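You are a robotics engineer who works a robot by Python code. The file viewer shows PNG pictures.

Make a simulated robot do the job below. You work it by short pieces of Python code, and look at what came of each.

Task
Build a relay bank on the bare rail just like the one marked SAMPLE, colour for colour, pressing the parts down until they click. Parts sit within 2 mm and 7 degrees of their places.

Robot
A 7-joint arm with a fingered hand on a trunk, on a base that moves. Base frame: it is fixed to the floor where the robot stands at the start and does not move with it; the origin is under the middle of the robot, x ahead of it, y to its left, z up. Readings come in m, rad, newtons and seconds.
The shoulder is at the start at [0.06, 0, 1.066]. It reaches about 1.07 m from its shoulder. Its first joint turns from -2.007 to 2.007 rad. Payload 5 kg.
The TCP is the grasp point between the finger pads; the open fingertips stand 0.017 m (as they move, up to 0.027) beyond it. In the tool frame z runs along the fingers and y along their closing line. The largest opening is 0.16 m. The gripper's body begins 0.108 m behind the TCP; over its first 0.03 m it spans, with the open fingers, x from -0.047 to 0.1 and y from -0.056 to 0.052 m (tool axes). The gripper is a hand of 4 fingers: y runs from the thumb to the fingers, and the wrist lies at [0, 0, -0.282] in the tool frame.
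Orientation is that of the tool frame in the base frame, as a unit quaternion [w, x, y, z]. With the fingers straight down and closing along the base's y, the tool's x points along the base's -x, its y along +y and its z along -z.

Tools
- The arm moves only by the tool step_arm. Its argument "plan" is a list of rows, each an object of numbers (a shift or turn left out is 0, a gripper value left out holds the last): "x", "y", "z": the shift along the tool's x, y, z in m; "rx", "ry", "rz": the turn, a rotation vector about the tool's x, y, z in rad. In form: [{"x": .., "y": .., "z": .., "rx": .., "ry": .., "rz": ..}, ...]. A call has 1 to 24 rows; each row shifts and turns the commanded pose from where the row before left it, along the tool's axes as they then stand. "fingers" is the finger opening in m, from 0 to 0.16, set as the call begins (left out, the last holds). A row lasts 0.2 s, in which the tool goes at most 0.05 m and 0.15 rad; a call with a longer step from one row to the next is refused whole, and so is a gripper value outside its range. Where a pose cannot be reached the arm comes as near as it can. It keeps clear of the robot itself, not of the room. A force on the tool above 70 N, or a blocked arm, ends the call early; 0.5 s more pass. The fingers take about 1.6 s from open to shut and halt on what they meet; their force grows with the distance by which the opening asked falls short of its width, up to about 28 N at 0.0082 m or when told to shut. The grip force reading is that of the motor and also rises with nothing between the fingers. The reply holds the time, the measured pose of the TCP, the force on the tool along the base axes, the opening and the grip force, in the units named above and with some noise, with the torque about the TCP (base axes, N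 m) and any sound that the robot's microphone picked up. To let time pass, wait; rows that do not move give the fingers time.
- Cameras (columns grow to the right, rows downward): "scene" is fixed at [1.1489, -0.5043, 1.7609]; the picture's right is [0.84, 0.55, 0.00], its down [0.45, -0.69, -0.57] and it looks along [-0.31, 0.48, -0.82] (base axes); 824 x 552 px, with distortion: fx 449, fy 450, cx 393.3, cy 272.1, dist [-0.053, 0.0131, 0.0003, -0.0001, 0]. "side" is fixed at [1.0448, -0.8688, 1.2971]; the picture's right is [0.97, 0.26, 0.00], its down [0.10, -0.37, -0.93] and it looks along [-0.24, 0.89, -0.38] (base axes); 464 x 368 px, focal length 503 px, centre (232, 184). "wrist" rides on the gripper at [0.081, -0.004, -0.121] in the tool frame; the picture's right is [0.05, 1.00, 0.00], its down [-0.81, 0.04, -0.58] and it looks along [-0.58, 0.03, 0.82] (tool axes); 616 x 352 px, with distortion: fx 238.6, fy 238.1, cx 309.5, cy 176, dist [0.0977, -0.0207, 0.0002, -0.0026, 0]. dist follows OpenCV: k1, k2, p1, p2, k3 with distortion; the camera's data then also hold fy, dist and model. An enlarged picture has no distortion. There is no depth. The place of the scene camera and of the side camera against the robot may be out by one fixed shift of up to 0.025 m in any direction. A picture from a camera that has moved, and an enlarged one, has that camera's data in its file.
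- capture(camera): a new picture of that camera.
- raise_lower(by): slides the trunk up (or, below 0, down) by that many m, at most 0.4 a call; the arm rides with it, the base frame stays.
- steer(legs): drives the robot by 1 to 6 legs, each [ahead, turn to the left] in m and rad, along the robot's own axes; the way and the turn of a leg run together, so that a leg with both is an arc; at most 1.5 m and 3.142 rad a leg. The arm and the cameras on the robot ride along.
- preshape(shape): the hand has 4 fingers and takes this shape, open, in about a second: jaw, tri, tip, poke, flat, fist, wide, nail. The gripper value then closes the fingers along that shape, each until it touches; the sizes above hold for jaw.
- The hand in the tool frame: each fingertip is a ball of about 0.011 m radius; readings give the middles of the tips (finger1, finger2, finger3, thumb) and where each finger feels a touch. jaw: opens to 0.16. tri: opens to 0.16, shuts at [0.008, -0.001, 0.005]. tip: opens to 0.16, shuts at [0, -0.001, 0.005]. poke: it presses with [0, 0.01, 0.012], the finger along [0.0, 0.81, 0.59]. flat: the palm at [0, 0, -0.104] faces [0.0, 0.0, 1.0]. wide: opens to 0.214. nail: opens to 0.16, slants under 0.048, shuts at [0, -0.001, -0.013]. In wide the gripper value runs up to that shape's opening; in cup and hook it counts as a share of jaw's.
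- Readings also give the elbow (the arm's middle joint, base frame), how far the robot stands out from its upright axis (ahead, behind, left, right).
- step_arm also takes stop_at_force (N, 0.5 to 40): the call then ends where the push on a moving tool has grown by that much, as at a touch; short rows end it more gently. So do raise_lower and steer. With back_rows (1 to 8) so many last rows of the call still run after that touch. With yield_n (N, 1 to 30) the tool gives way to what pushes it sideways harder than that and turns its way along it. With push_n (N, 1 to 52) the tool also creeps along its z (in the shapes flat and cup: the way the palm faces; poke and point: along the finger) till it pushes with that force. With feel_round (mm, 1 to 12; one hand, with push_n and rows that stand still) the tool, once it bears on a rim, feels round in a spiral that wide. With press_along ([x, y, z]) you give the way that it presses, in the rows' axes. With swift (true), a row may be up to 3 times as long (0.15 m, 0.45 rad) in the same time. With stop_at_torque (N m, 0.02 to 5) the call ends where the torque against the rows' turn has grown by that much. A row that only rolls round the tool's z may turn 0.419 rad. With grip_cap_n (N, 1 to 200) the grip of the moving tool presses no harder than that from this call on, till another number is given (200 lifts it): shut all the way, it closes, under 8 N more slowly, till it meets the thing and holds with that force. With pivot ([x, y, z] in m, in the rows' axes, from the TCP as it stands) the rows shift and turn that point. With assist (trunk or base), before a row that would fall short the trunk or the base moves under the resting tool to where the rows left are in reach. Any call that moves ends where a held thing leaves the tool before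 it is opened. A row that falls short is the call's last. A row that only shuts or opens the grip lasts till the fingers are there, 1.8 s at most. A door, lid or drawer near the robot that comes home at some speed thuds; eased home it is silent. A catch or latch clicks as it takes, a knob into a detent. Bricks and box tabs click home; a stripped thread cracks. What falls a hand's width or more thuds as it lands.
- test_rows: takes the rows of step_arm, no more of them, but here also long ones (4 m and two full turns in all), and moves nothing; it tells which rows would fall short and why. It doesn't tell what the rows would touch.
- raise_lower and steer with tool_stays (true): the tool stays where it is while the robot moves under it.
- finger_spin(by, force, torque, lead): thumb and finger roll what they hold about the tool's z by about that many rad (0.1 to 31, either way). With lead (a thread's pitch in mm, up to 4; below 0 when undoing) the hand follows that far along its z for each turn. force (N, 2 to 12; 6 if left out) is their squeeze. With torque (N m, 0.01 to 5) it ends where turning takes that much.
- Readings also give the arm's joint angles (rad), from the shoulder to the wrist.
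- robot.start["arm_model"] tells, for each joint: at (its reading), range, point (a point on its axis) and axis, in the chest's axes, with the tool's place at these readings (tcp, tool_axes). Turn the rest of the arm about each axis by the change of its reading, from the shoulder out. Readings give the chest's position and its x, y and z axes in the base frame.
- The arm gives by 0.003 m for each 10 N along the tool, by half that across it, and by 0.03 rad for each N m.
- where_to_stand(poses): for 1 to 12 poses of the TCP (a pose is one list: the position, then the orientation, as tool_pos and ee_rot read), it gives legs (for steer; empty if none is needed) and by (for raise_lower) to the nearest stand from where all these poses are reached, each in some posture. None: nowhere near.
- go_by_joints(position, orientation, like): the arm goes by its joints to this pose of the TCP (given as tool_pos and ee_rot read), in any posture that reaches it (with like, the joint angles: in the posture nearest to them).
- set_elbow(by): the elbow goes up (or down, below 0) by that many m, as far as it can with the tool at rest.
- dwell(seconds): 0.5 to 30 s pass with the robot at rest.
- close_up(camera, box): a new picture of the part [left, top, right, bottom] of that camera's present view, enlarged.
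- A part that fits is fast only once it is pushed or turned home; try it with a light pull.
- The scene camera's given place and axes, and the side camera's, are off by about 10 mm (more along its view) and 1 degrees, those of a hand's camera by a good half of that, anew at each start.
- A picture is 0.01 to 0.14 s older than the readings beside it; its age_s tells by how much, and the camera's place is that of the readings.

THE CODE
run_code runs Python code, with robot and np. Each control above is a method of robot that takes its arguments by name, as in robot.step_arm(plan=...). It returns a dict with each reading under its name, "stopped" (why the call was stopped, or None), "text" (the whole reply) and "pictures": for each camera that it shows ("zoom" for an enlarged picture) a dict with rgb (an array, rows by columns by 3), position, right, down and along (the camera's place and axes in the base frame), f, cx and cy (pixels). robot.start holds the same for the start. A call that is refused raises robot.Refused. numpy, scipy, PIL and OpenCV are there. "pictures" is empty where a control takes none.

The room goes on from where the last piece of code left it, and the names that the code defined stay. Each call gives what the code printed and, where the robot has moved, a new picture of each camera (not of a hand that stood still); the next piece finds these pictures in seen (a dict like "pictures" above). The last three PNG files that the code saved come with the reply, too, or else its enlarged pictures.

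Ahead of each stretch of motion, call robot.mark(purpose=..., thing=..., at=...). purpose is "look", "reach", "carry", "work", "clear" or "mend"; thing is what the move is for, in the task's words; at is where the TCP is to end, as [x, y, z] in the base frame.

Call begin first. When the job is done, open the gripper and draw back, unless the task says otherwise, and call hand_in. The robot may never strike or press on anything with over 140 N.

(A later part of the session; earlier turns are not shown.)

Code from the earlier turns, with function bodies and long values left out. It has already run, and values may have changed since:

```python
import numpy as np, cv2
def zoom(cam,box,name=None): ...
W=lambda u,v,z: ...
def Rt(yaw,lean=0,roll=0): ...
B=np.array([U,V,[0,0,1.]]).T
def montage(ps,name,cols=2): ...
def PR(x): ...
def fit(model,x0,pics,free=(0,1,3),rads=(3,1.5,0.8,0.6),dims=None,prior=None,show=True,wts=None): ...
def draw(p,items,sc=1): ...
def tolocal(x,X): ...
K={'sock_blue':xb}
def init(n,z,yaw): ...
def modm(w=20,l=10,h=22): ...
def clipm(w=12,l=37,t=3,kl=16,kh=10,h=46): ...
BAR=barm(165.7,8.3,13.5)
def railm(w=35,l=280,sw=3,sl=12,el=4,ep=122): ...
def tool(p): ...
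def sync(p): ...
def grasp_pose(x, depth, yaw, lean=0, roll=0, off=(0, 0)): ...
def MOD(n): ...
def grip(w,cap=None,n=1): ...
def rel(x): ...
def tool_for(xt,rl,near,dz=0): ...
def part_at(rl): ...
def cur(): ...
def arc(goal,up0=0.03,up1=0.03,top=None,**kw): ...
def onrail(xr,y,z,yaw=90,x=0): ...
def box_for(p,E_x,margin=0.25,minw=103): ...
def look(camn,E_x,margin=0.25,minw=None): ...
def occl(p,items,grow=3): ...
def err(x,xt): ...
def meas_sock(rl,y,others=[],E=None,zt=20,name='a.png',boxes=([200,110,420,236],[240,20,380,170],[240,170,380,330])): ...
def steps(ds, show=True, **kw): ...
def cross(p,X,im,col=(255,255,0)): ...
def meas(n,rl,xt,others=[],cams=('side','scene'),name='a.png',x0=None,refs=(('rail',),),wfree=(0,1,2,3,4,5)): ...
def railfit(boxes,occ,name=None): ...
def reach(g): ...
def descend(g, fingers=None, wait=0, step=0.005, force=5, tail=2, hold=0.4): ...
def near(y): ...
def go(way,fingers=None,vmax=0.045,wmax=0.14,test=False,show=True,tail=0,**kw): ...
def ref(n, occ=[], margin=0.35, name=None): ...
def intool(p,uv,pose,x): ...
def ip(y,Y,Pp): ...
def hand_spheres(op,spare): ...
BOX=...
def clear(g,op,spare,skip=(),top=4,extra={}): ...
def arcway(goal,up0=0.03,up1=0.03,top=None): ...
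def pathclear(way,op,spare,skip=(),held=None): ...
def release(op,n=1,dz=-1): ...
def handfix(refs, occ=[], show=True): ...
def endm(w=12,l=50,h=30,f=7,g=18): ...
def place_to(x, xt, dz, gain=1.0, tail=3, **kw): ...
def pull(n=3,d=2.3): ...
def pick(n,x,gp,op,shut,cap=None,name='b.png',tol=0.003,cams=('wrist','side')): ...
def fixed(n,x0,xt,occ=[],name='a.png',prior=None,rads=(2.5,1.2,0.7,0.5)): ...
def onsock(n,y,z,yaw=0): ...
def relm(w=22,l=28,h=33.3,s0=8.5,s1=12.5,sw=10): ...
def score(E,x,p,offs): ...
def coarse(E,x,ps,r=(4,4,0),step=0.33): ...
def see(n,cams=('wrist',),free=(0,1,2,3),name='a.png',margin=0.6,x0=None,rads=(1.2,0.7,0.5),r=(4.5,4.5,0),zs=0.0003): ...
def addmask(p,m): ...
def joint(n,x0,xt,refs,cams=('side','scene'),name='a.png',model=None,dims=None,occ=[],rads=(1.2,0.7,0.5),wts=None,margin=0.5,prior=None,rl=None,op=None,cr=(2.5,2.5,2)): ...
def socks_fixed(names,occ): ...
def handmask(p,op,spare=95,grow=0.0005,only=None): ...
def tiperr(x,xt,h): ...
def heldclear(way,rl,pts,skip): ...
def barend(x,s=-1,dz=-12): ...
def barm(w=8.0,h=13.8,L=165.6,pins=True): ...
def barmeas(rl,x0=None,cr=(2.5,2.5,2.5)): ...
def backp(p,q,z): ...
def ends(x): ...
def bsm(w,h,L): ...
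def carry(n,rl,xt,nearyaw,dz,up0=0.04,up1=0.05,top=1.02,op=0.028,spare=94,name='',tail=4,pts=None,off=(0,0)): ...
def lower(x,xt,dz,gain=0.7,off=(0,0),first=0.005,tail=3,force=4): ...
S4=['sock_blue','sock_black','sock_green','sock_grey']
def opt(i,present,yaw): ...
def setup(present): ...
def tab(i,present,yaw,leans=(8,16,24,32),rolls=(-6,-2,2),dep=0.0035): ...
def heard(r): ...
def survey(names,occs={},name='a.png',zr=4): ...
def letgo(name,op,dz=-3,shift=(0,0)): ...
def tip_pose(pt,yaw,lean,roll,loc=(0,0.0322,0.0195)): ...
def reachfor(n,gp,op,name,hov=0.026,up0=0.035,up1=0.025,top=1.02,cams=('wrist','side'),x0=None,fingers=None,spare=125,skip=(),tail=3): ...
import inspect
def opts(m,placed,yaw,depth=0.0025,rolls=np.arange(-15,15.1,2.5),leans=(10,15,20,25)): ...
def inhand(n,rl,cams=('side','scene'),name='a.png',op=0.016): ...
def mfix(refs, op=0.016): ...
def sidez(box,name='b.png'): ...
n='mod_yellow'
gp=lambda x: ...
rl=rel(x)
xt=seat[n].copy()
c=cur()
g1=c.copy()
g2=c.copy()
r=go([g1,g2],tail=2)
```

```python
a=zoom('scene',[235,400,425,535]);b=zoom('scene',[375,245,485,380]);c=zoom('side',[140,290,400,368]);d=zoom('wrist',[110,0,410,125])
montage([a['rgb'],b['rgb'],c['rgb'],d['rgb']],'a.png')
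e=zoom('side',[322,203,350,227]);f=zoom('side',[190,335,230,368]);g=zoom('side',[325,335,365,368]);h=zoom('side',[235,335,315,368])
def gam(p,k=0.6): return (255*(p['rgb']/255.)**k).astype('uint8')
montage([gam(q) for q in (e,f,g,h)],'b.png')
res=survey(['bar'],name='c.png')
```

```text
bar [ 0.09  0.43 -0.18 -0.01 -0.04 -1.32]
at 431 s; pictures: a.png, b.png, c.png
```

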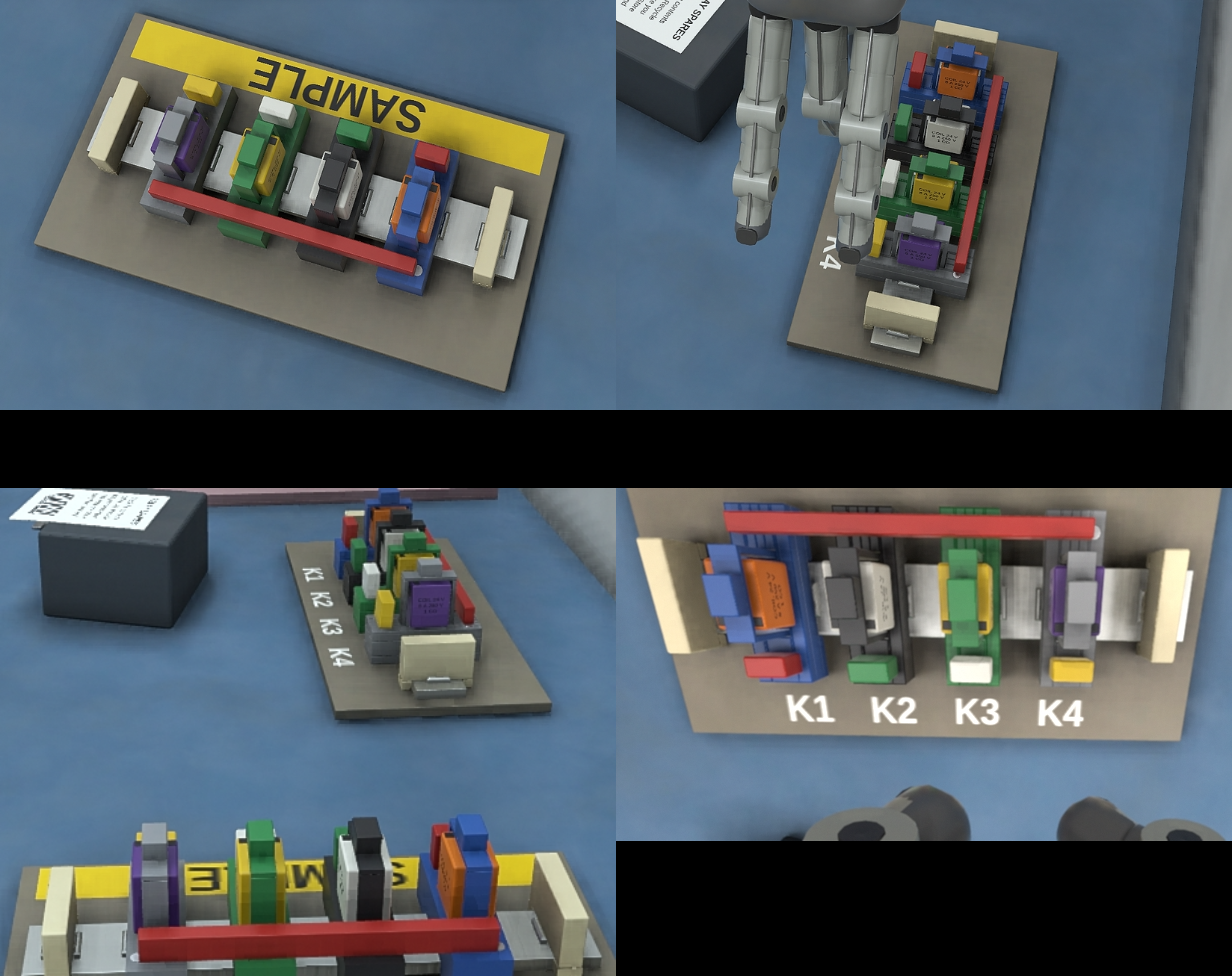

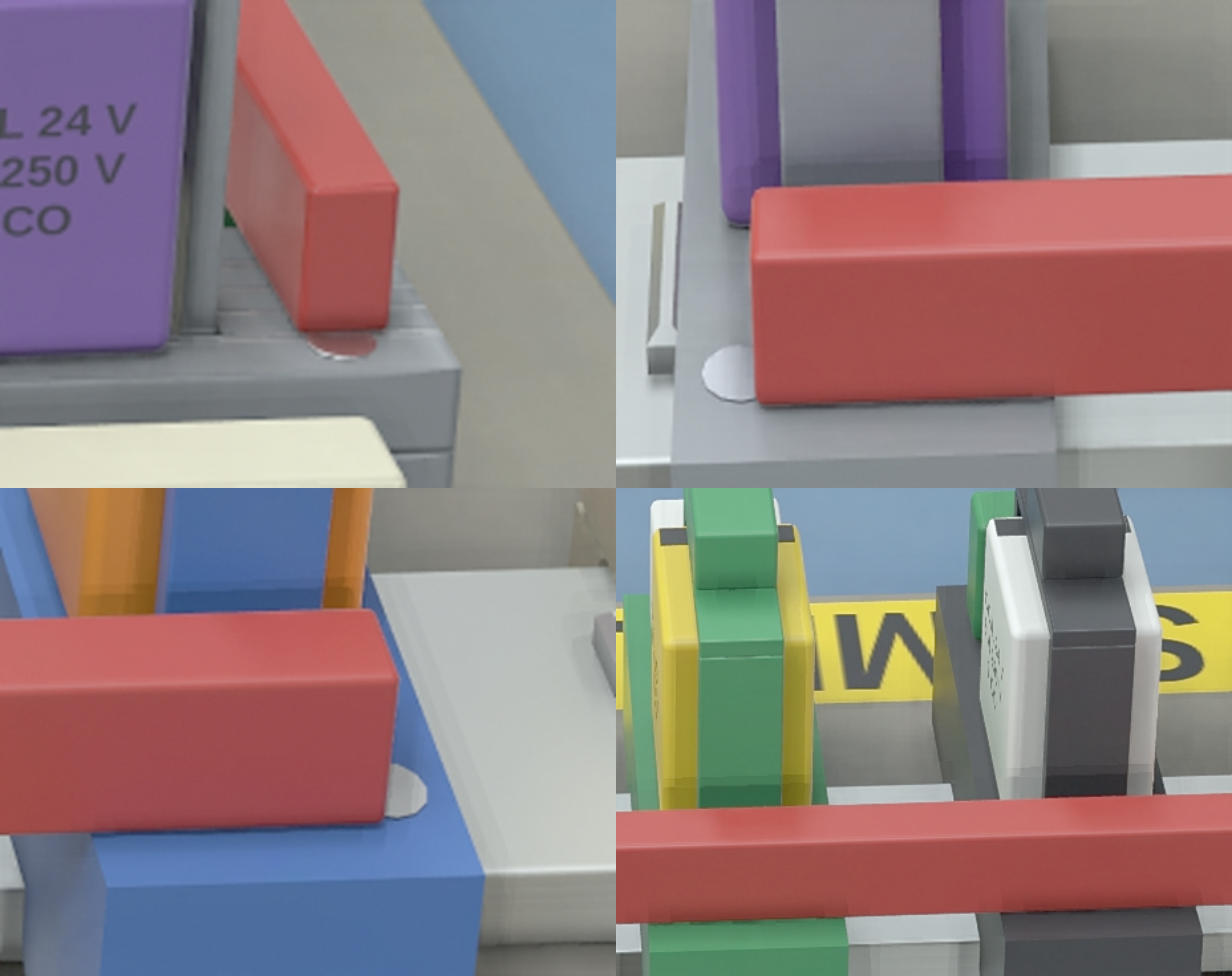

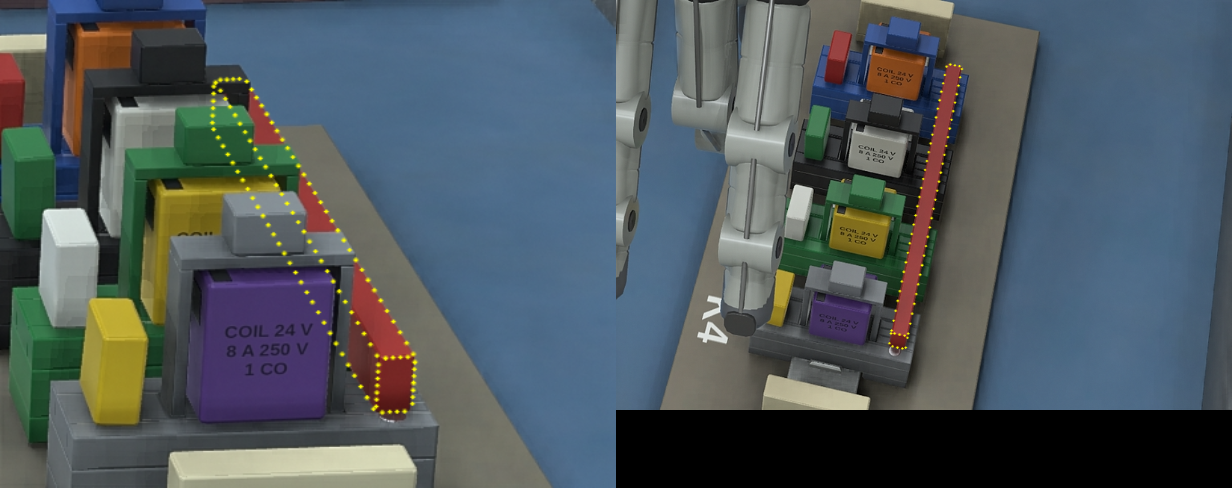

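```python
occs={'sock_blue':['mod_red','rel_orange','clip_blue','bar','sock_black','mod_green','rel_white','clip_black'],'sock_black':['mod_green','rel_white','clip_black','bar','sock_green','mod_white','rel_yellow','clip_green'],'sock_green':['mod_white','rel_yellow','clip_green','bar','sock_grey','mod_yellow','rel_purple','clip_grey'],'sock_grey':['mod_yellow','rel_purple','clip_grey','bar','end2']}
res=survey(S4,occs=occs,zr=1.5,name='c.png')
def presspose(v,yaw,lean,roll,op=0.0,du=0.0005):
    X,r,tg=hand_spheres(op,94);X=X@(B.T@Rt(yaw,lean,roll)).T
    idx=[i for i,t in enumerate(tg) if t in('t','tn','f2','f2n')];i=min(idx,key=lambda i:X[i,2]-r[i])
    same=[j for j in idx if tg[j]==tg[i]] if tg[i][-1]=='n' else [i]
    c=X[same].mean(0)*0.5+X[i]*0.5;c[2]=X[i,2]-r[i]
    ub=K['bar'][0]+(v-K['bar'][1])*np.tan(np.radians(0.15))
    return np.r_[np.array([ub+du,v,K['bar'][2]])-c,yaw,lean,roll],tg[i]
for name,vs in (('K4',(-0.384,-0.378,-0.372)),('K1',(-0.232,-0.238,-0.244))):
    out=[]
    for v in vs:
        for yaw in (-180,-165,-150,-135):
            for lean in (0,5,10,15):
                for roll in (0,-5,-10,-15,-20):
                    g,t=presspose(v,yaw,lean,roll);c=clear(g,0.0,94,skip=('bar',),top=2);out.append((c[0][0],v,yaw,lean,roll,t,c,reach(g)))
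    out.sort(key=lambda a:-a[0]);print(name)
    for o in out[:4]: print('  ',o)
    for o in [o for o in out if o[2]==-180][:4]: print('  180',o)
```

```text
sock_blue [-0.06 -0.31  0.39 -0.36  0.36 -0.43]
sock_black [-0.02 -0.1  -0.01 -0.35  0.05 -0.16]
sock_green [ 0.12  0.55 -0.82 -0.23 -0.5  -0.28]
sock_grey [-0.03 -0.23  0.24  0.01  1.3  -0.56]
K4
   (2.7, -0.372, -180, 0, -5, 'tn', [(2.7, 'clip_green', 't'), (3.1, 'clip_grey', 'f2')], 0.7633)
   (2.6, -0.372, -180, 0, 0, 'tn', [(2.6, 'clip_grey', 't'), (5.0, 'clip_green', 't')], 0.7714)
   (2.0, -0.372, -180, 15, -10, 'tn', [(2.0, 'clip_grey', 'f2'), (3.0, 'clip_green', 't')], 0.8255)
   (1.9, -0.372, -180, 15, -5, 'tn', [(1.9, 'clip_grey', 'f2'), (5.1, 'clip_green', 't')], 0.8328)
  180 (2.7, -0.372, -180, 0, -5, 'tn', [(2.7, 'clip_green', 't'), (3.1, 'clip_grey', 'f2')], 0.7633)
  180 (2.6, -0.372, -180, 0, 0, 'tn', [(2.6, 'clip_grey', 't'), (5.0, 'clip_green', 't')], 0.7714)
  180 (2.0, -0.372, -180, 15, -10, 'tn', [(2.0, 'clip_grey', 'f2'), (3.0, 'clip_green', 't')], 0.8255)
  180 (1.9, -0.372, -180, 15, -5, 'tn', [(1.9, 'clip_grey', 'f2'), (5.1, 'clip_green', 't')], 0.8328)
K1
   (1.3, -0.232, -180, 0, -20, 'tn', [(1.3, 'clip_blue', 't'), (5.8, 'rel_orange', 't')], 0.7298)
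   (0.8, -0.238, -180, 0, -20, 'tn', [(0.8, 'clip_blue', 't'), (5.2, 'rel_orange', 't')], 0.7299)
   (0.1, -0.244, -180, 0, -20, 'tn', [(0.1, 'clip_blue', 't'), (4.6, 'rel_orange', 't')], 0.73)
   (-0.2, -0.232, -180, 15, -15, 'tn', [(-0.2, 'clip_blue', 't'), (4.8, 'rel_orange', 't')], 0.8013)
  180 (1.3, -0.232, -180, 0, -20, 'tn', [(1.3, 'clip_blue', 't'), (5.8, 'rel_orange', 't')], 0.7298)
  180 (0.8, -0.238, -180, 0, -20, 'tn', [(0.8, 'clip_blue', 't'), (5.2, 'rel_orange', 't')], 0.7299)
  180 (0.1, -0.244, -180, 0, -20, 'tn', [(0.1, 'clip_blue', 't'), (4.6, 'rel_orange', 't')], 0.73)
  180 (-0.2, -0.232, -180, 15, -15, 'tn', [(-0.2, 'clip_blue', 't'), (4.8, 'rel_orange', 't')], 0.8013)
at 431 s; pictures: none, as the robot has not moved
```

```python
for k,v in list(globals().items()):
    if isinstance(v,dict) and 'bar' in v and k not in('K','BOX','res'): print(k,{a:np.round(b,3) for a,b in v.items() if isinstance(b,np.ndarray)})
for name,vs in (('K4',(-0.388,-0.384,-0.378,-0.374,-0.370)),('K1',(-0.229,-0.232,-0.238,-0.244))):
    out=[]
    for v in vs:
        for yaw in (-210,-200,-190,-180,-170):
            for lean in (-5,0,4,8,12):
                for roll in (0,-5,-10,-15,-20,-25,-30):
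                    g,t=presspose(v,yaw,lean,roll,du=0.001)
                    if reach(g)>0.77: continue
                    c=clear(g,0.0,94,skip=('bar',),top=2);out.append((c[0][0],v,yaw,lean,roll,t,c,reach(g)))
    out.sort(key=lambda a:-a[0]);print(name)
    for o in out[:6]: print('  ',o)
```

```text
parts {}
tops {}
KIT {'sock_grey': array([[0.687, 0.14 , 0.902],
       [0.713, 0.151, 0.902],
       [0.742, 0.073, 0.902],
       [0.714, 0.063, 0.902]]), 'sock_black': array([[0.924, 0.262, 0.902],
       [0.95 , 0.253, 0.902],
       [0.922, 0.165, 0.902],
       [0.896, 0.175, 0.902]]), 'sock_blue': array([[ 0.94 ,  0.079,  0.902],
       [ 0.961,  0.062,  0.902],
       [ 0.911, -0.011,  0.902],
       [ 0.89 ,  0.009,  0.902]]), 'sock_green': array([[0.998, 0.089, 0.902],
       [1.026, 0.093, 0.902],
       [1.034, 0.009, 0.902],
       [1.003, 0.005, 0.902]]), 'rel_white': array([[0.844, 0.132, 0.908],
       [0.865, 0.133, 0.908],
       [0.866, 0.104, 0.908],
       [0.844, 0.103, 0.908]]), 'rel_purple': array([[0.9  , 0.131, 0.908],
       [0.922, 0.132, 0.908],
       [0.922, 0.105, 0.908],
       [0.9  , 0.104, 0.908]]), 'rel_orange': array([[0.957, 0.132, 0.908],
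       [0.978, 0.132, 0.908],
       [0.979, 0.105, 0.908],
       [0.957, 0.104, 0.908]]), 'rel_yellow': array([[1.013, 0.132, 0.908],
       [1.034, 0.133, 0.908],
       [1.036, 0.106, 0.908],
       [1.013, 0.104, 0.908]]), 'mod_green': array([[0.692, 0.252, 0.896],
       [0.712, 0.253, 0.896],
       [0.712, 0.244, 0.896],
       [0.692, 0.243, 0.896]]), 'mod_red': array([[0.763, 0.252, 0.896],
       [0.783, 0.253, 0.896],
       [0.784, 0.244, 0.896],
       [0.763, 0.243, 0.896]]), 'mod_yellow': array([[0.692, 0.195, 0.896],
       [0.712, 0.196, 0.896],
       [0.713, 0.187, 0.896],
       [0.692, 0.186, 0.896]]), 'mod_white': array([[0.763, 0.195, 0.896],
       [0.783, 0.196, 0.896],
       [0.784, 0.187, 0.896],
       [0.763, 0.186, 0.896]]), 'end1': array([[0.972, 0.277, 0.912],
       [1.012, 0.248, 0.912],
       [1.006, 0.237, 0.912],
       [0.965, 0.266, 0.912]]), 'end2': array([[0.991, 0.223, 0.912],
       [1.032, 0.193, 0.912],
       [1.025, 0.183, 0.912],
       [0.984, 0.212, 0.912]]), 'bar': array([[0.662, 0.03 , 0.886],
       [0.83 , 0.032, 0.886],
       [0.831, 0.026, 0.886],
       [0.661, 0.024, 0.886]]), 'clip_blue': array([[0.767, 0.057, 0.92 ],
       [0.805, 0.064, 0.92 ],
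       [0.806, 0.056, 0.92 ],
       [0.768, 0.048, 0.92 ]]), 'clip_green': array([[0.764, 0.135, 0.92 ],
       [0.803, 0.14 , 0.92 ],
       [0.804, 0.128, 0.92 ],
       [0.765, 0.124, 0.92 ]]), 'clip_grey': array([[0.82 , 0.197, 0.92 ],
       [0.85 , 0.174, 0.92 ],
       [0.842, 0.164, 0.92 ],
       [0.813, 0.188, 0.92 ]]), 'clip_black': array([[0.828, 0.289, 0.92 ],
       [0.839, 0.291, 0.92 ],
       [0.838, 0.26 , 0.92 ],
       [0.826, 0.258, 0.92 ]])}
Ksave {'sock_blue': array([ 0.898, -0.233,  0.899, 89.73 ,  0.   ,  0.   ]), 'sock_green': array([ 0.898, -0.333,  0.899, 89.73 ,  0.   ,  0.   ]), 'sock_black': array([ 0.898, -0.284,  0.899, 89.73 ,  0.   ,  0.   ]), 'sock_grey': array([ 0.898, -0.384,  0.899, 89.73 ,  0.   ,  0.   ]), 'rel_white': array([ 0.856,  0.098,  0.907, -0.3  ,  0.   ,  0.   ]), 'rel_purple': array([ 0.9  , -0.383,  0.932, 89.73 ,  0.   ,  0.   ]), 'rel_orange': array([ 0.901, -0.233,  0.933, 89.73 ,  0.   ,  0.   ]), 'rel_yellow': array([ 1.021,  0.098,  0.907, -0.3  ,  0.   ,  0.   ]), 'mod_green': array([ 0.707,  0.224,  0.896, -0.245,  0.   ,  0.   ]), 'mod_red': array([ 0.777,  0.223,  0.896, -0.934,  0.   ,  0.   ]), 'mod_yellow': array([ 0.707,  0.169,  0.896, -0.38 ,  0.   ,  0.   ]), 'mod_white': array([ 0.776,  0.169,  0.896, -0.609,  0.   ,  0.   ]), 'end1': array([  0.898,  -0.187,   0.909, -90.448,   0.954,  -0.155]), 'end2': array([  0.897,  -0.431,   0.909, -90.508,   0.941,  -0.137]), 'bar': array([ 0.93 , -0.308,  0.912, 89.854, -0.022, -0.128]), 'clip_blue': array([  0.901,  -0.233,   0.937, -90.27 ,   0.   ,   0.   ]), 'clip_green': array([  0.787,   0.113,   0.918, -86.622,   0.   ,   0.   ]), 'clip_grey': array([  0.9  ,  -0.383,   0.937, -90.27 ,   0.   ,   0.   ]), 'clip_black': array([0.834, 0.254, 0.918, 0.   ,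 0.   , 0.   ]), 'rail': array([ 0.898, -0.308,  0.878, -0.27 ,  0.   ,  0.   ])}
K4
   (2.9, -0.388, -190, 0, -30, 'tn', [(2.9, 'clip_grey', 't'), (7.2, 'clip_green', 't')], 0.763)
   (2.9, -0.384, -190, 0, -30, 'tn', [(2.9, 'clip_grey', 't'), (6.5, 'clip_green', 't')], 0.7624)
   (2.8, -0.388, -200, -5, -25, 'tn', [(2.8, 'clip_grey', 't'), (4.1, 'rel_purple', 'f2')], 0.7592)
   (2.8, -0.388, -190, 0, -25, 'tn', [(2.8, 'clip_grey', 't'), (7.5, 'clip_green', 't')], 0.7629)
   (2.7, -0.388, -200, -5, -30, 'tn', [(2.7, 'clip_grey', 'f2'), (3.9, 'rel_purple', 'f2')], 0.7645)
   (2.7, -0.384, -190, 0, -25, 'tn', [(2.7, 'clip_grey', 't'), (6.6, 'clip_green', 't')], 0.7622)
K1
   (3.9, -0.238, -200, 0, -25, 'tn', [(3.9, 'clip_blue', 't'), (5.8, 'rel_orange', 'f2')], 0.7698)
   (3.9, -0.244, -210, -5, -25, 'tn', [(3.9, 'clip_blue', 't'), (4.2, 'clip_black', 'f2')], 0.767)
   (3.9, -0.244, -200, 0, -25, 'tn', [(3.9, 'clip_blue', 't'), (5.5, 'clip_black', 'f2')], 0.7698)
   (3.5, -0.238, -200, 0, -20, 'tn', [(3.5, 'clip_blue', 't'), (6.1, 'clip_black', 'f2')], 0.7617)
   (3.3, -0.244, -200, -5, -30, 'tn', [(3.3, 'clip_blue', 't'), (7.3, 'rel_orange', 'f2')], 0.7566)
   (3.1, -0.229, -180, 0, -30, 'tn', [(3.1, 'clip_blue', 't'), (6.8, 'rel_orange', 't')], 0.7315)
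at 431 s; pictures: none, as the robot has not moved
```

```python
sync(robot.capture(camera='wrist')['pictures']['wrist'])
g4,_=presspose(-0.383,-190,0,-25,du=0.001);g1p,_=presspose(-0.235,-192,0,-25,du=0.001)
print(g4,clear(g4,0,94,skip=('bar',)),reach(g4));print(g1p,clear(g1p,0,94,skip=('bar',)),reach(g1p))
h=g4.copy();h[2]+=0.035;h2=h.copy();h2[2]+=0.035
print(pathclear([h2,h],0.01,94),reach(h),reach(h2))
gd=g4.copy();gd[2]-=0.018
t=go([h2,h,gd],test=True);print(t[:300])
assert 'every row is in reach' in t
robot.mark(purpose='reach',thing='red bar',at=list(W(*g4[:3])))
r=go([h2,h],fingers=0.0,tail=3)
def hfix(refs,op=0.0):
    f0=robot.capture(camera='wrist')['pictures']['wrist'];sync(f0);E=[];c=np.mean([K[m][:3] for m in refs],0);ps=[]
    occ=[(MOD(o),K[o]) for o in K if o[:3] in('mod','rel','cli','bar')]
    for m in refs:
        k=K[m];R=PR(k);t=(np.array(k[:3])-c)*1000
        E+=[(R@np.array(a,float)+t,R@np.array(b,float)+t,R@np.array(n1,float),R@np.array(n2,float),bv) for a,b,n1,n2,bv in MOD(m)]
        q=occl(zoom('wrist',box_for(f0,[(MOD(m),k)],0.2)),occ);ps.append(addmask(q,handmask(q,op,grow=0.002)))
    x=fit(E,np.r_[c,0,0,0],ps,free=(0,1,2,3),rads=(2.5,1.5,1,0.6),prior={0:(c[0],0.002),1:(c[1],0.002),2:(c[2],0.001),3:(0,0.3)})
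    d=x-np.r_[c,0,0,0];a=cur();a[:3]-=d[:3];print('shift',np.round(d[:3]*1000,2))
    montage([draw(q,[(E,x)]) for q in ps],'a.png');return a
a=hfix(['sock_green','sock_grey']);print(np.round(g4-a,4))
```

```text
sync shift mm [-1.1 -1.1  1.5] pose [ 0.8416 -0.3559  1.0574] [-181.63   -7.87    0.22]
[   0.9324   -0.3862    0.9351 -190.        0.      -25.    ] [(2.8, 'clip_grey', 't'), (6.4, 'clip_green', 't'), (6.4, 'rel_purple', 'f2'), (10.8, 'rel_yellow', 't')] 0.762
[   0.9327   -0.2383    0.9351 -192.        0.      -25.    ] [(3.1, 'clip_blue', 't'), (6.4, 'rel_orange', 'f2'), (13.0, 'clip_black', 'f2'), (13.8, 'rel_white', 'f2')] 0.7544
[(12.0, 'clip_grey', 'tn'), (18.8, 'rel_purple', 'tn'), (23.9, 'clip_green', 't'), (35.9, 'wall', 'cam'), (95.6, 'rel_yellow', 'tn')] 0.7631 0.7657
every row is in reach
fingertips at the last pose, as now bent (base frame): [[1.054, -0.162, 0.981], [1.012, -0.085, 0.92], [0.995, -0.172, 0.981], [1.005, -0.041, 0.901]]
t 433.6 uvz [ 0.9337 -0.3884  0.9697] meas-cmd mm [ 1.3 -2.2 -0.4] rot mrad [ 1.6 -2.1 -0.7] F [0.1, 1.4, -0.2] M [0.0, -0.05, -0.02] open 0.0 grip 27.9 stop None
   q [-0.086, 1.234, -0.588, 0.672, -0.323, 1.525, 1.059] chest z 1.1857 tips [[0.0298, 0.1028, 0.0009], [0.0004, 0.0075, 0.0057], [-0.0302, 0.1077, -0.0012], [0.0004, -0.009, 0.0028]]
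    ['mean force: [0.21, 0.16, -0.04]', "joints allow a turn about the tool's z of: [2.094, -4.189]"]
sync shift mm [-0.9 -1.1 -1.4] pose [ 0.9315 -0.3873  0.9687] [-190.03   -0.09  -24.95]
fit [ 0.8963 -0.3587  0.8981] [0.1 0.  0. ] dims None sd [0.14 0.09 0.29 0.15] n [39, 41] inl 0.94
shift [-1.66 -0.26 -0.57]
[-0.0008  0.0008 -0.0341  0.0254  0.0939 -0.051 ]
at 434 s; pictures: scene, wrist, side, a.png
```

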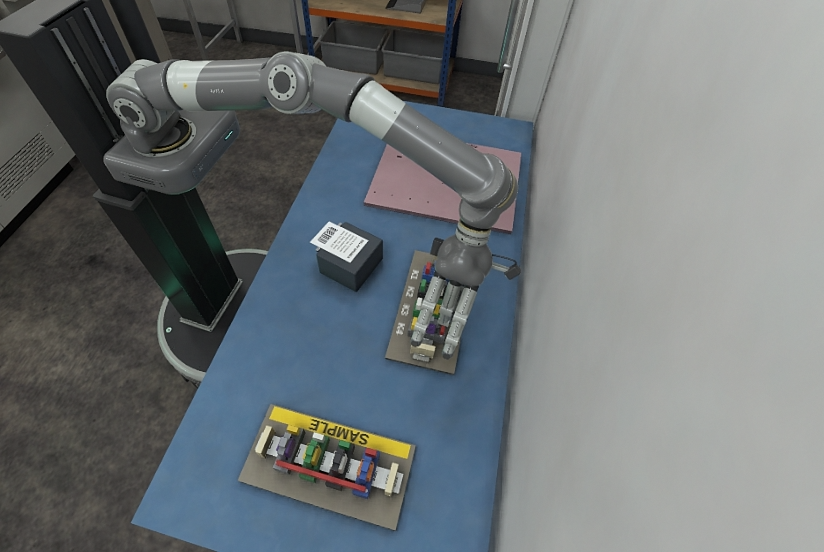

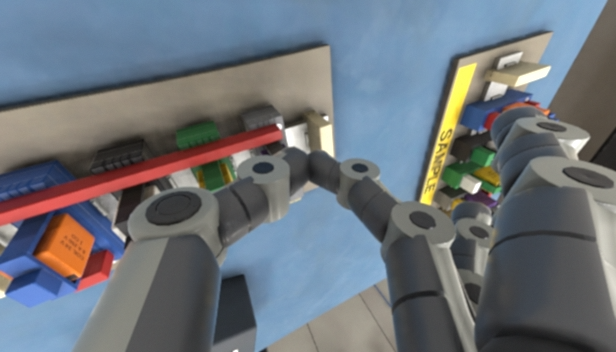

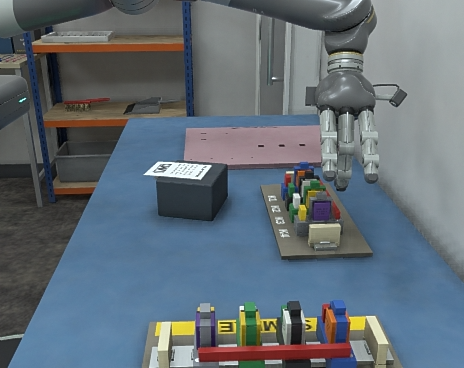

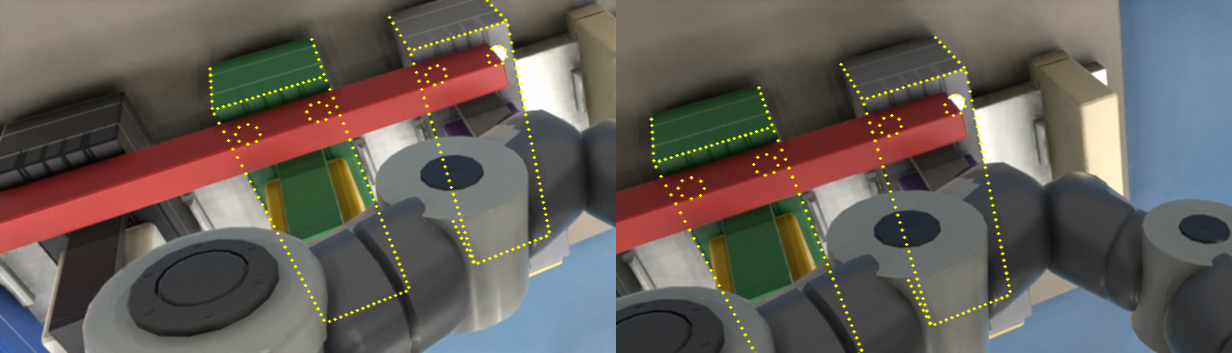

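```python
robot.mark(purpose='work',thing='red bar',at=list(W(g4[0],g4[1]+0.005,g4[2])))
r=steps([(-0.2,3,-4),(-0.2,3,-4)]+[(0,0,-5)]*4+[(0,0,-3)]*3+[(0,0,-2.5)]*8,stop_at_force=24);print(heard(r))
p=zoom('side',[305,175,375,235]);w=zoom('wrist',[220,110,360,210]);montage([p['rgb'],w['rgb']],'b.png')
```

```text
t 437.4 uvz [ 0.9351 -0.3804  0.9305] meas-cmd mm [ 4.   0.9 18.8] rot mrad [ 0.5 -2.2  2.1] F [-0.7, 1.4, 6.3] M [0.02, 0.04, 0.0] open 0.0 grip 28.3 stop stopped in row 17: the force on the tool changed by as much as was asked; the commanded pose now lies on the row's line, as far along as the tool got
   q [-0.093, 1.281, -0.578, 0.674, -0.302, 1.471, 1.11] chest z 1.1855 tips [[0.0297, 0.0936, 0.0039], [-0.0002, 0.008, 0.0056], [-0.0299, 0.1034, 0.0025], [-0.0004, -0.0079, 0.0033]]
    ["joints allow a turn about the tool's z of: [2.094, -4.189]", "stopped in row 17: the force on the tool changed by as much as was asked; the commanded pose now lies on the row's line, as far along as the tool got"]
[]
at 437 s; pictures: scene, wrist, side, b.png
```

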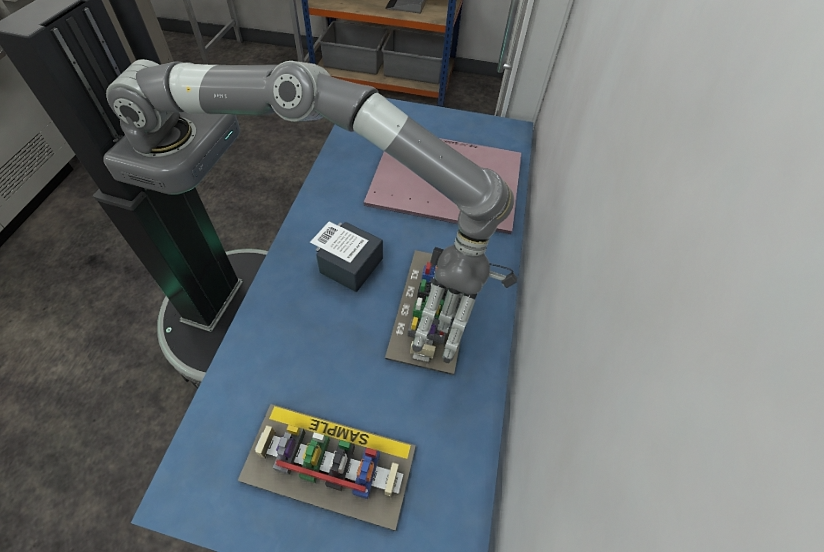

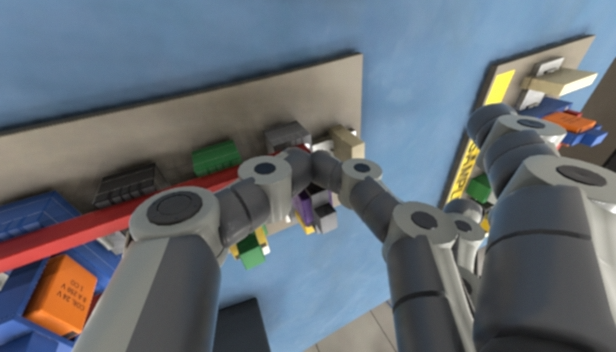

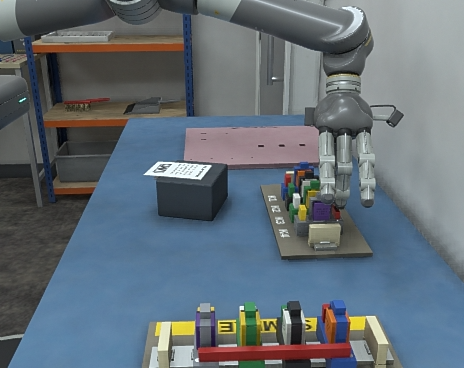

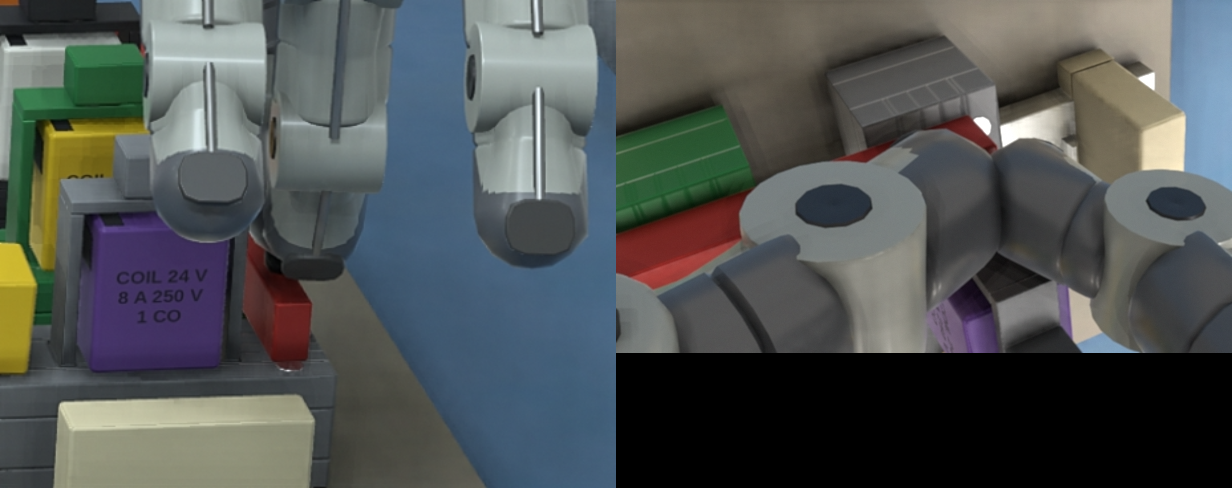

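```python
sync(robot.capture(camera='wrist')['pictures']['wrist'])
c=cur();up=c.copy();up[2]+=0.042
gk=g1p.copy();gk[1]=-0.2365;gk[2]=0.9315;gk[0]+=0.0005;gk[3]=-190
h=gk.copy();h[2]+=0.036;mid=(up+h)/2;mid[2]=0.98
print(pathclear([up,mid,h],0.0,94,skip=('bar',)),go([up,mid,h],test=True)[:30])
robot.mark(purpose='reach',thing='red bar',at=list(W(*gk[:3])))
r=go([up,mid,h],vmax=0.03,tail=3);print(heard(r))
a=hfix(['sock_blue','sock_black']);print(np.round(gk-a,4))
```

```text
sync shift mm [-1.8  0.4  0.2] pose [ 0.9333 -0.38    0.9307] [-189.97   -0.29  -24.89]
[(1.7, 'clip_grey', 'f2'), (6.4, 'clip_green', 't'), (7.1, 'rel_purple', 'f2'), (11.7, 'clip_blue', 'tn'), (18.2, 'rel_orange', 'tn')] every row is in reach
fingerti
t 439.9 uvz [ 0.9337 -0.2369  0.9635] meas-cmd mm [ 0.5 -0.4 -4. ] rot mrad [-0.9  4.  -0.1] F [-0.2, 0.2, -0.4] M [-0.04, 0.0, 0.01] open 0.0 grip 27.6 stop None
   q [-0.312, 1.201, -0.597, 0.768, -0.339, 1.571, 1.216] chest z 1.1857 tips [[0.0297, 0.0936, 0.0039], [-0.0002, 0.008, 0.0056], [-0.0299, 0.1034, 0.0025], [-0.0004, -0.0079, 0.0033]]
    ['mean force: [-0.34, 0.33, -0.14]', "joints allow a turn about the tool's z of: [2.094, -4.363]"]
[]
sync shift mm [ 0.  -0.5 -3.7] pose [ 0.9332 -0.237   0.9638] [-189.95    0.19  -25.09]
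fit [ 0.8977 -0.2588  0.8986] [-0.14  0.    0.  ] dims None sd [0.23 0.17 0.47 0.15] n [44, 49] inl 0.93
shift [-0.62 -0.43 -0.13]
[-0.0006  0.     -0.0324 -0.0539 -0.1864  0.0916]
at 440 s; pictures: scene, wrist, side, a.png
```

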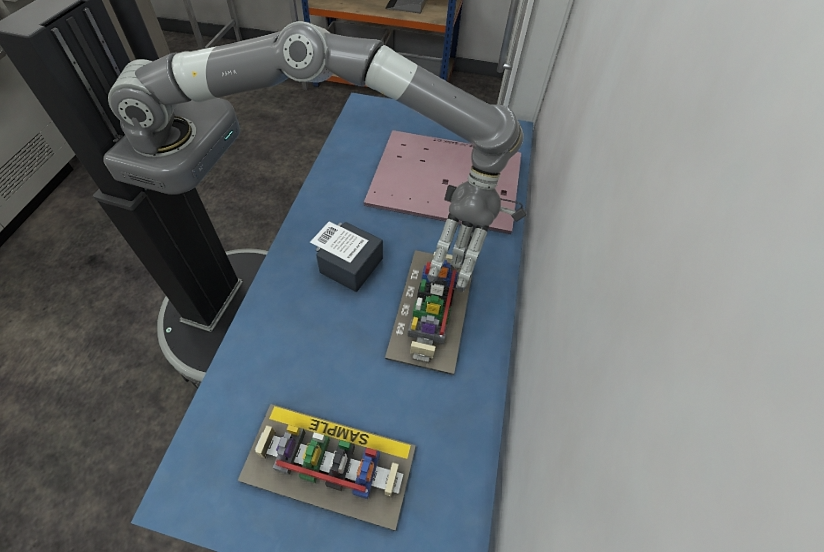

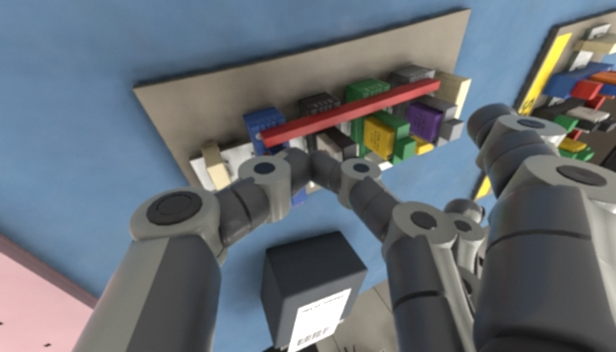

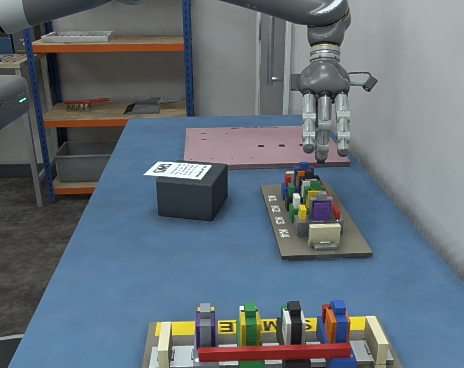

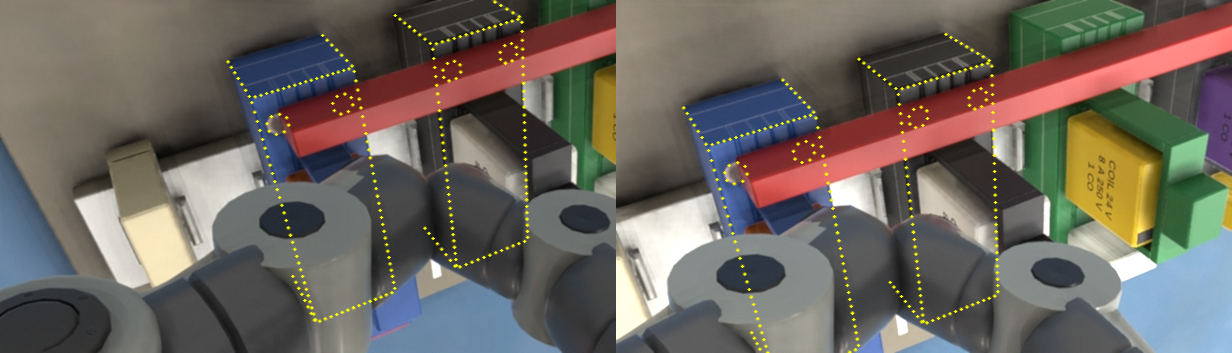

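```python
robot.mark(purpose='work',thing='red bar',at=list(W(*gk[:3])))
r=steps([(-0.3,0,-4),(-0.3,0,-4)]+[(0,0,-5)]*4+[(0,0,-3)]*3+[(0,0,-2.5)]*8,stop_at_force=24);print(heard(r))
p=zoom('side',[285,140,355,200]);w=zoom('wrist',[220,110,360,210]);s=zoom('scene',[425,250,485,310]);montage([p['rgb'],w['rgb'],s['rgb']],'b.png')
```

```text
t 443.5 uvz [ 0.9331 -0.2365  0.9313] meas-cmd mm [ 0.5  0.5 24.5] rot mrad [ 1.4 -0.9 -0.6] F [-1.3, 0.4, 6.0] M [0.01, 0.05, 0.0] open 0.0 grip 27.3 stop stopped in row 16: the force on the tool changed by as much as was asked; the commanded pose now lies on the row's line, as far along as the tool got
   q [-0.312, 1.239, -0.586, 0.777, -0.314, 1.513, 1.258] chest z 1.1854 tips [[0.0297, 0.0936, 0.0039], [-0.0002, 0.0092, 0.006], [-0.0299, 0.1034, 0.0025], [0.0006, -0.0063, 0.0016]]
    ["joints allow a turn about the tool's z of: [2.094, -4.538]", "stopped in row 16: the force on the tool changed by as much as was asked; the commanded pose now lies on the row's line, as far along as the tool got"]
[]
at 444 s; pictures: scene, wrist, side, b.png
```

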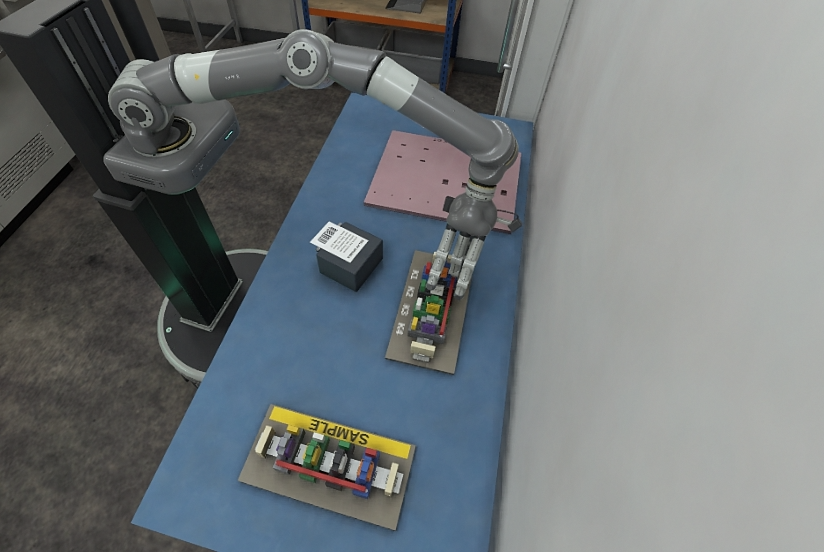

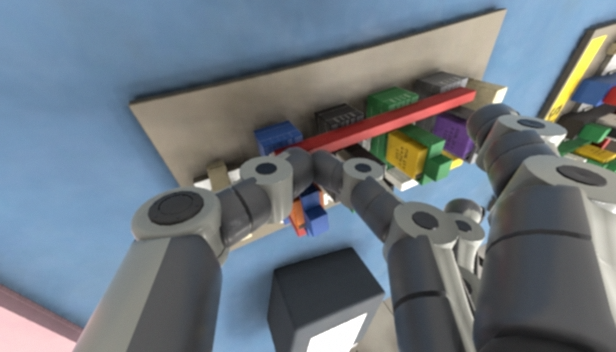

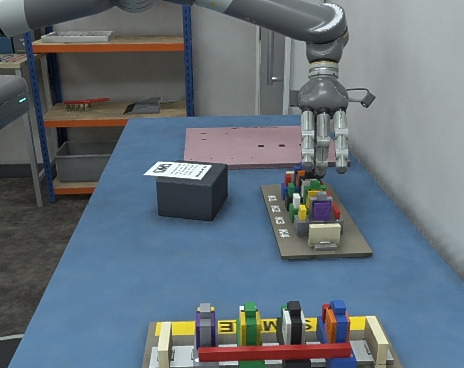

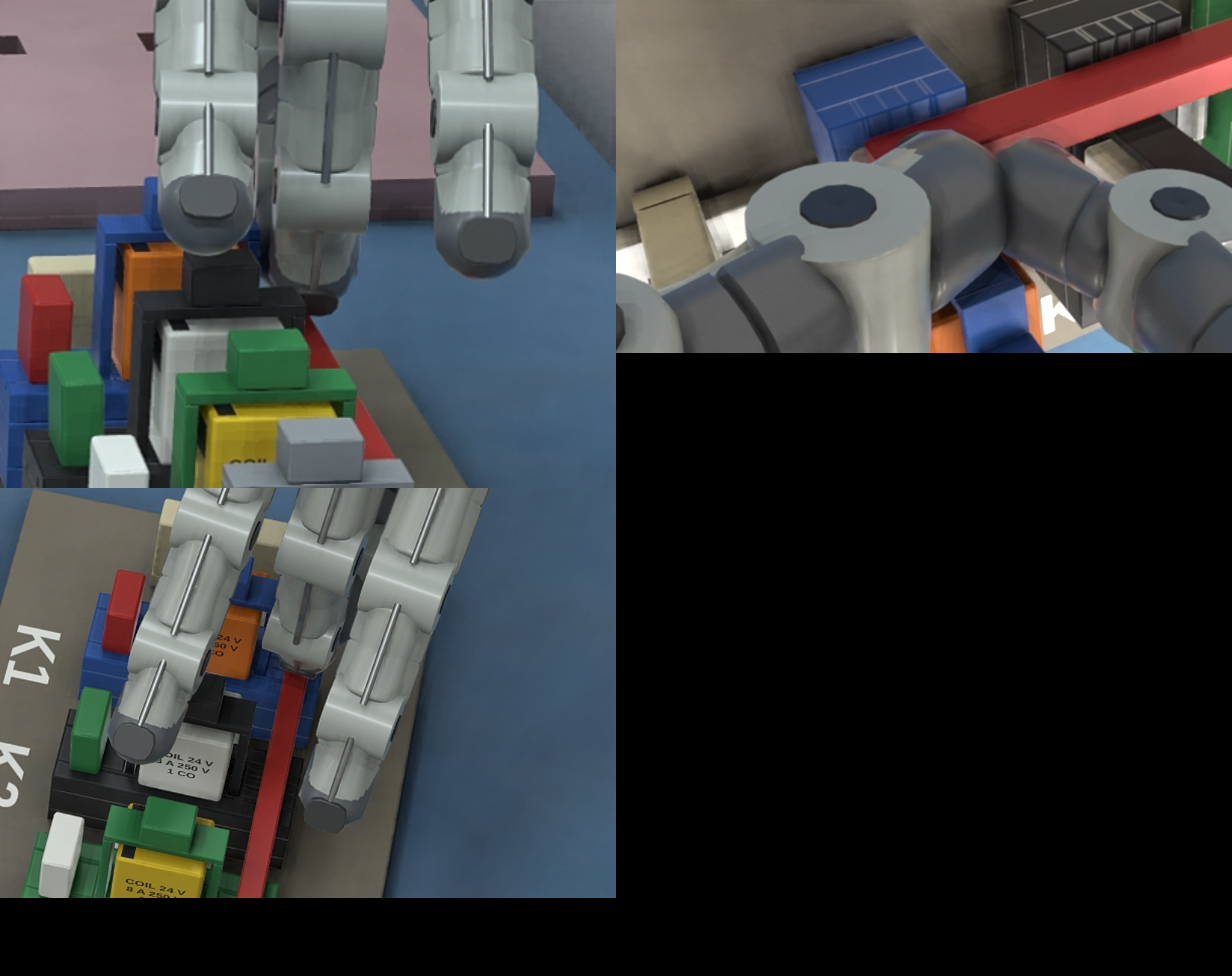

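```python
sync(robot.capture(camera='wrist')['pictures']['wrist'])
c=cur();up=c.copy();up[2]+=0.05
m1=np.array([0.90,-0.215,1.04,-187,-3,-17]);e=np.array([0.79,-0.12,1.11,-180,-5,0])
print(pathclear([up,m1,e],0.0,94,skip=('bar',)),go([up,m1,e],test=True)[:30])
robot.mark(purpose='clear',thing='red bar',at=list(W(*e[:3])))
r=go([up],vmax=0.03);print(heard(r))
print(pathclear([m1,e],0.08,125))
r=go([m1,e],fingers=0.08,tail=2);print(heard(r))
O={'rel_orange':['clip_blue','rel_white','clip_black'],'rel_white':['clip_black','rel_yellow','clip_green'],'rel_yellow':['clip_green','rel_purple','clip_grey'],'rel_purple':['clip_grey'],
'clip_blue':['rel_orange','rel_white','clip_black'],'clip_black':['rel_white','rel_yellow','clip_green'],'clip_green':['rel_yellow','rel_purple','clip_grey'],'clip_grey':['rel_purple'],
'mod_red':['mod_green'],'mod_green':['mod_white'],'mod_white':['mod_yellow'],'end1':['sock_blue','rel_orange','clip_blue','mod_red','bar'],'bar':['clip_grey','clip_green','clip_black','clip_blue']}
O.update(occs)
res=survey(['rel_orange','rel_white','rel_yellow','rel_purple','clip_blue','clip_black','clip_green','clip_grey'],occs=O,zr=2,name='a.png')
res=survey(['mod_red','mod_green','mod_white','mod_yellow','bar','end1','end2']+S4,occs=O,zr=2,name='c.png')
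a=zoom('scene',[375,245,485,380]);b=zoom('side',[250,155,385,262]);s=zoom('scene',[235,400,425,535]);w=zoom('wrist',[300,0,616,180]);montage([a['rgb'],s['rgb'],b['rgb'],w['rgb']],'b.png')
```

```text
sync shift mm [-0.2  1.   0.8] pose [ 0.9329 -0.2355  0.9321] [-189.95    0.04  -24.98]
[(3.0, 'clip_blue', 't'), (6.7, 'rel_orange', 'f2'), (16.7, 'sock_blue', 'tn'), (22.3, 'clip_black', 'f2'), (27.0, 'rel_white', 'f2n')] every row is in reach
fingerti
t 444.6 uvz [ 0.933  -0.2356  0.978 ] meas-cmd mm [ 0.1 -0.1 -4.1] rot mrad [-0.9  1.3 -0.5] F [0.3, -0.6, 0.6] M [0.01, 0.04, 0.0] open 0.0 grip 28.3 stop None
   q [-0.318, 1.182, -0.602, 0.77, -0.349, 1.592, 1.203] chest z 1.1856 tips [[0.0297, 0.0936, 0.0039], [-0.0002, 0.0092, 0.006], [-0.0299, 0.1034, 0.0025], [-0.0001, -0.0065, 0.0026]]
    ["joints allow a turn about the tool's z of: [2.094, -4.363]"]
[]
[(37.9, 'clip_blue', 't'), (38.4, 'rel_orange', 't'), (38.7, 'wall', 'cam'), (93.5, 'clip_black', 'f2n')]
t 446.8 uvz [ 0.7919 -0.1186  1.1062] meas-cmd mm [ 1.9  1.4 -3.8] rot mrad [-1.  4. -2.] F [-1.3, 0.5, 0.3] M [-0.02, 0.01, 0.0] open 0.0795 grip 0.0 stop None
   q [-0.459, 0.454, -0.466, 1.604, -0.108, 1.237, 1.086] chest z 1.1857 tips [[0.0306, 0.1243, -0.0147], [-0.0003, 0.052, 0.0064], [-0.0298, 0.1244, -0.0146], [-0.0001, -0.0528, 0.0042]]
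    ['mean force: [-0.14, 0.3, 0.12]', "joints allow a turn about the tool's z of: [3.491, -4.538]"]
[]
rel_orange [-1.5 -1.5 -2.   0.   0.   0. ]
rel_white [-672.28 -598.25  924.07    0.     -0.     -0.  ]
rel_yellow [-613.08 -469.61  796.7    -0.      0.      0.  ]
rel_purple [-204.31 -466.71  876.35   -0.     -0.     -0.  ]
clip_blue [ 0.03 -0.24 -0.01 -0.63  1.12 -0.36]
clip_black [ 0.14  0.6  -0.25 -0.13  0.15 -0.24]
clip_green [-0.13  0.06  0.01 -0.15  0.38 -0.28]
clip_grey [-0.31 -0.02  0.02 -0.2   0.54 -0.18]
mod_red [ 0.35 -0.8   0.18  0.01  0.51  0.69]
mod_green [-1.07 -0.47 -0.14 -0.03  0.04 -1.93]
mod_white [-0.17 -1.11  0.32 -0.46  1.2   0.02]
mod_yellow [ 1.14 -0.69  0.47 -0.73  0.57  2.69]
bar [-0.28 -0.31  0.25 -0.17  0.08 -0.02]
end1 [-0.02 -0.06  0.2  -0.32 -0.44 -0.69]
end2 [ 0.   -0.1   0.03 -0.01  0.14 -0.01]
sock_blue [ 0.02 -0.23  0.37 -0.43  0.37 -0.28]
sock_black [-0.01  0.26 -0.25 -0.26 -0.18 -0.31]
sock_green [-0.05 -0.08  0.28 -0.41  0.37 -0.4 ]
sock_grey [ 0.07 -0.11  0.15 -0.14  1.35 -0.48]
at 447 s; pictures: scene, wrist, side, b.png
```

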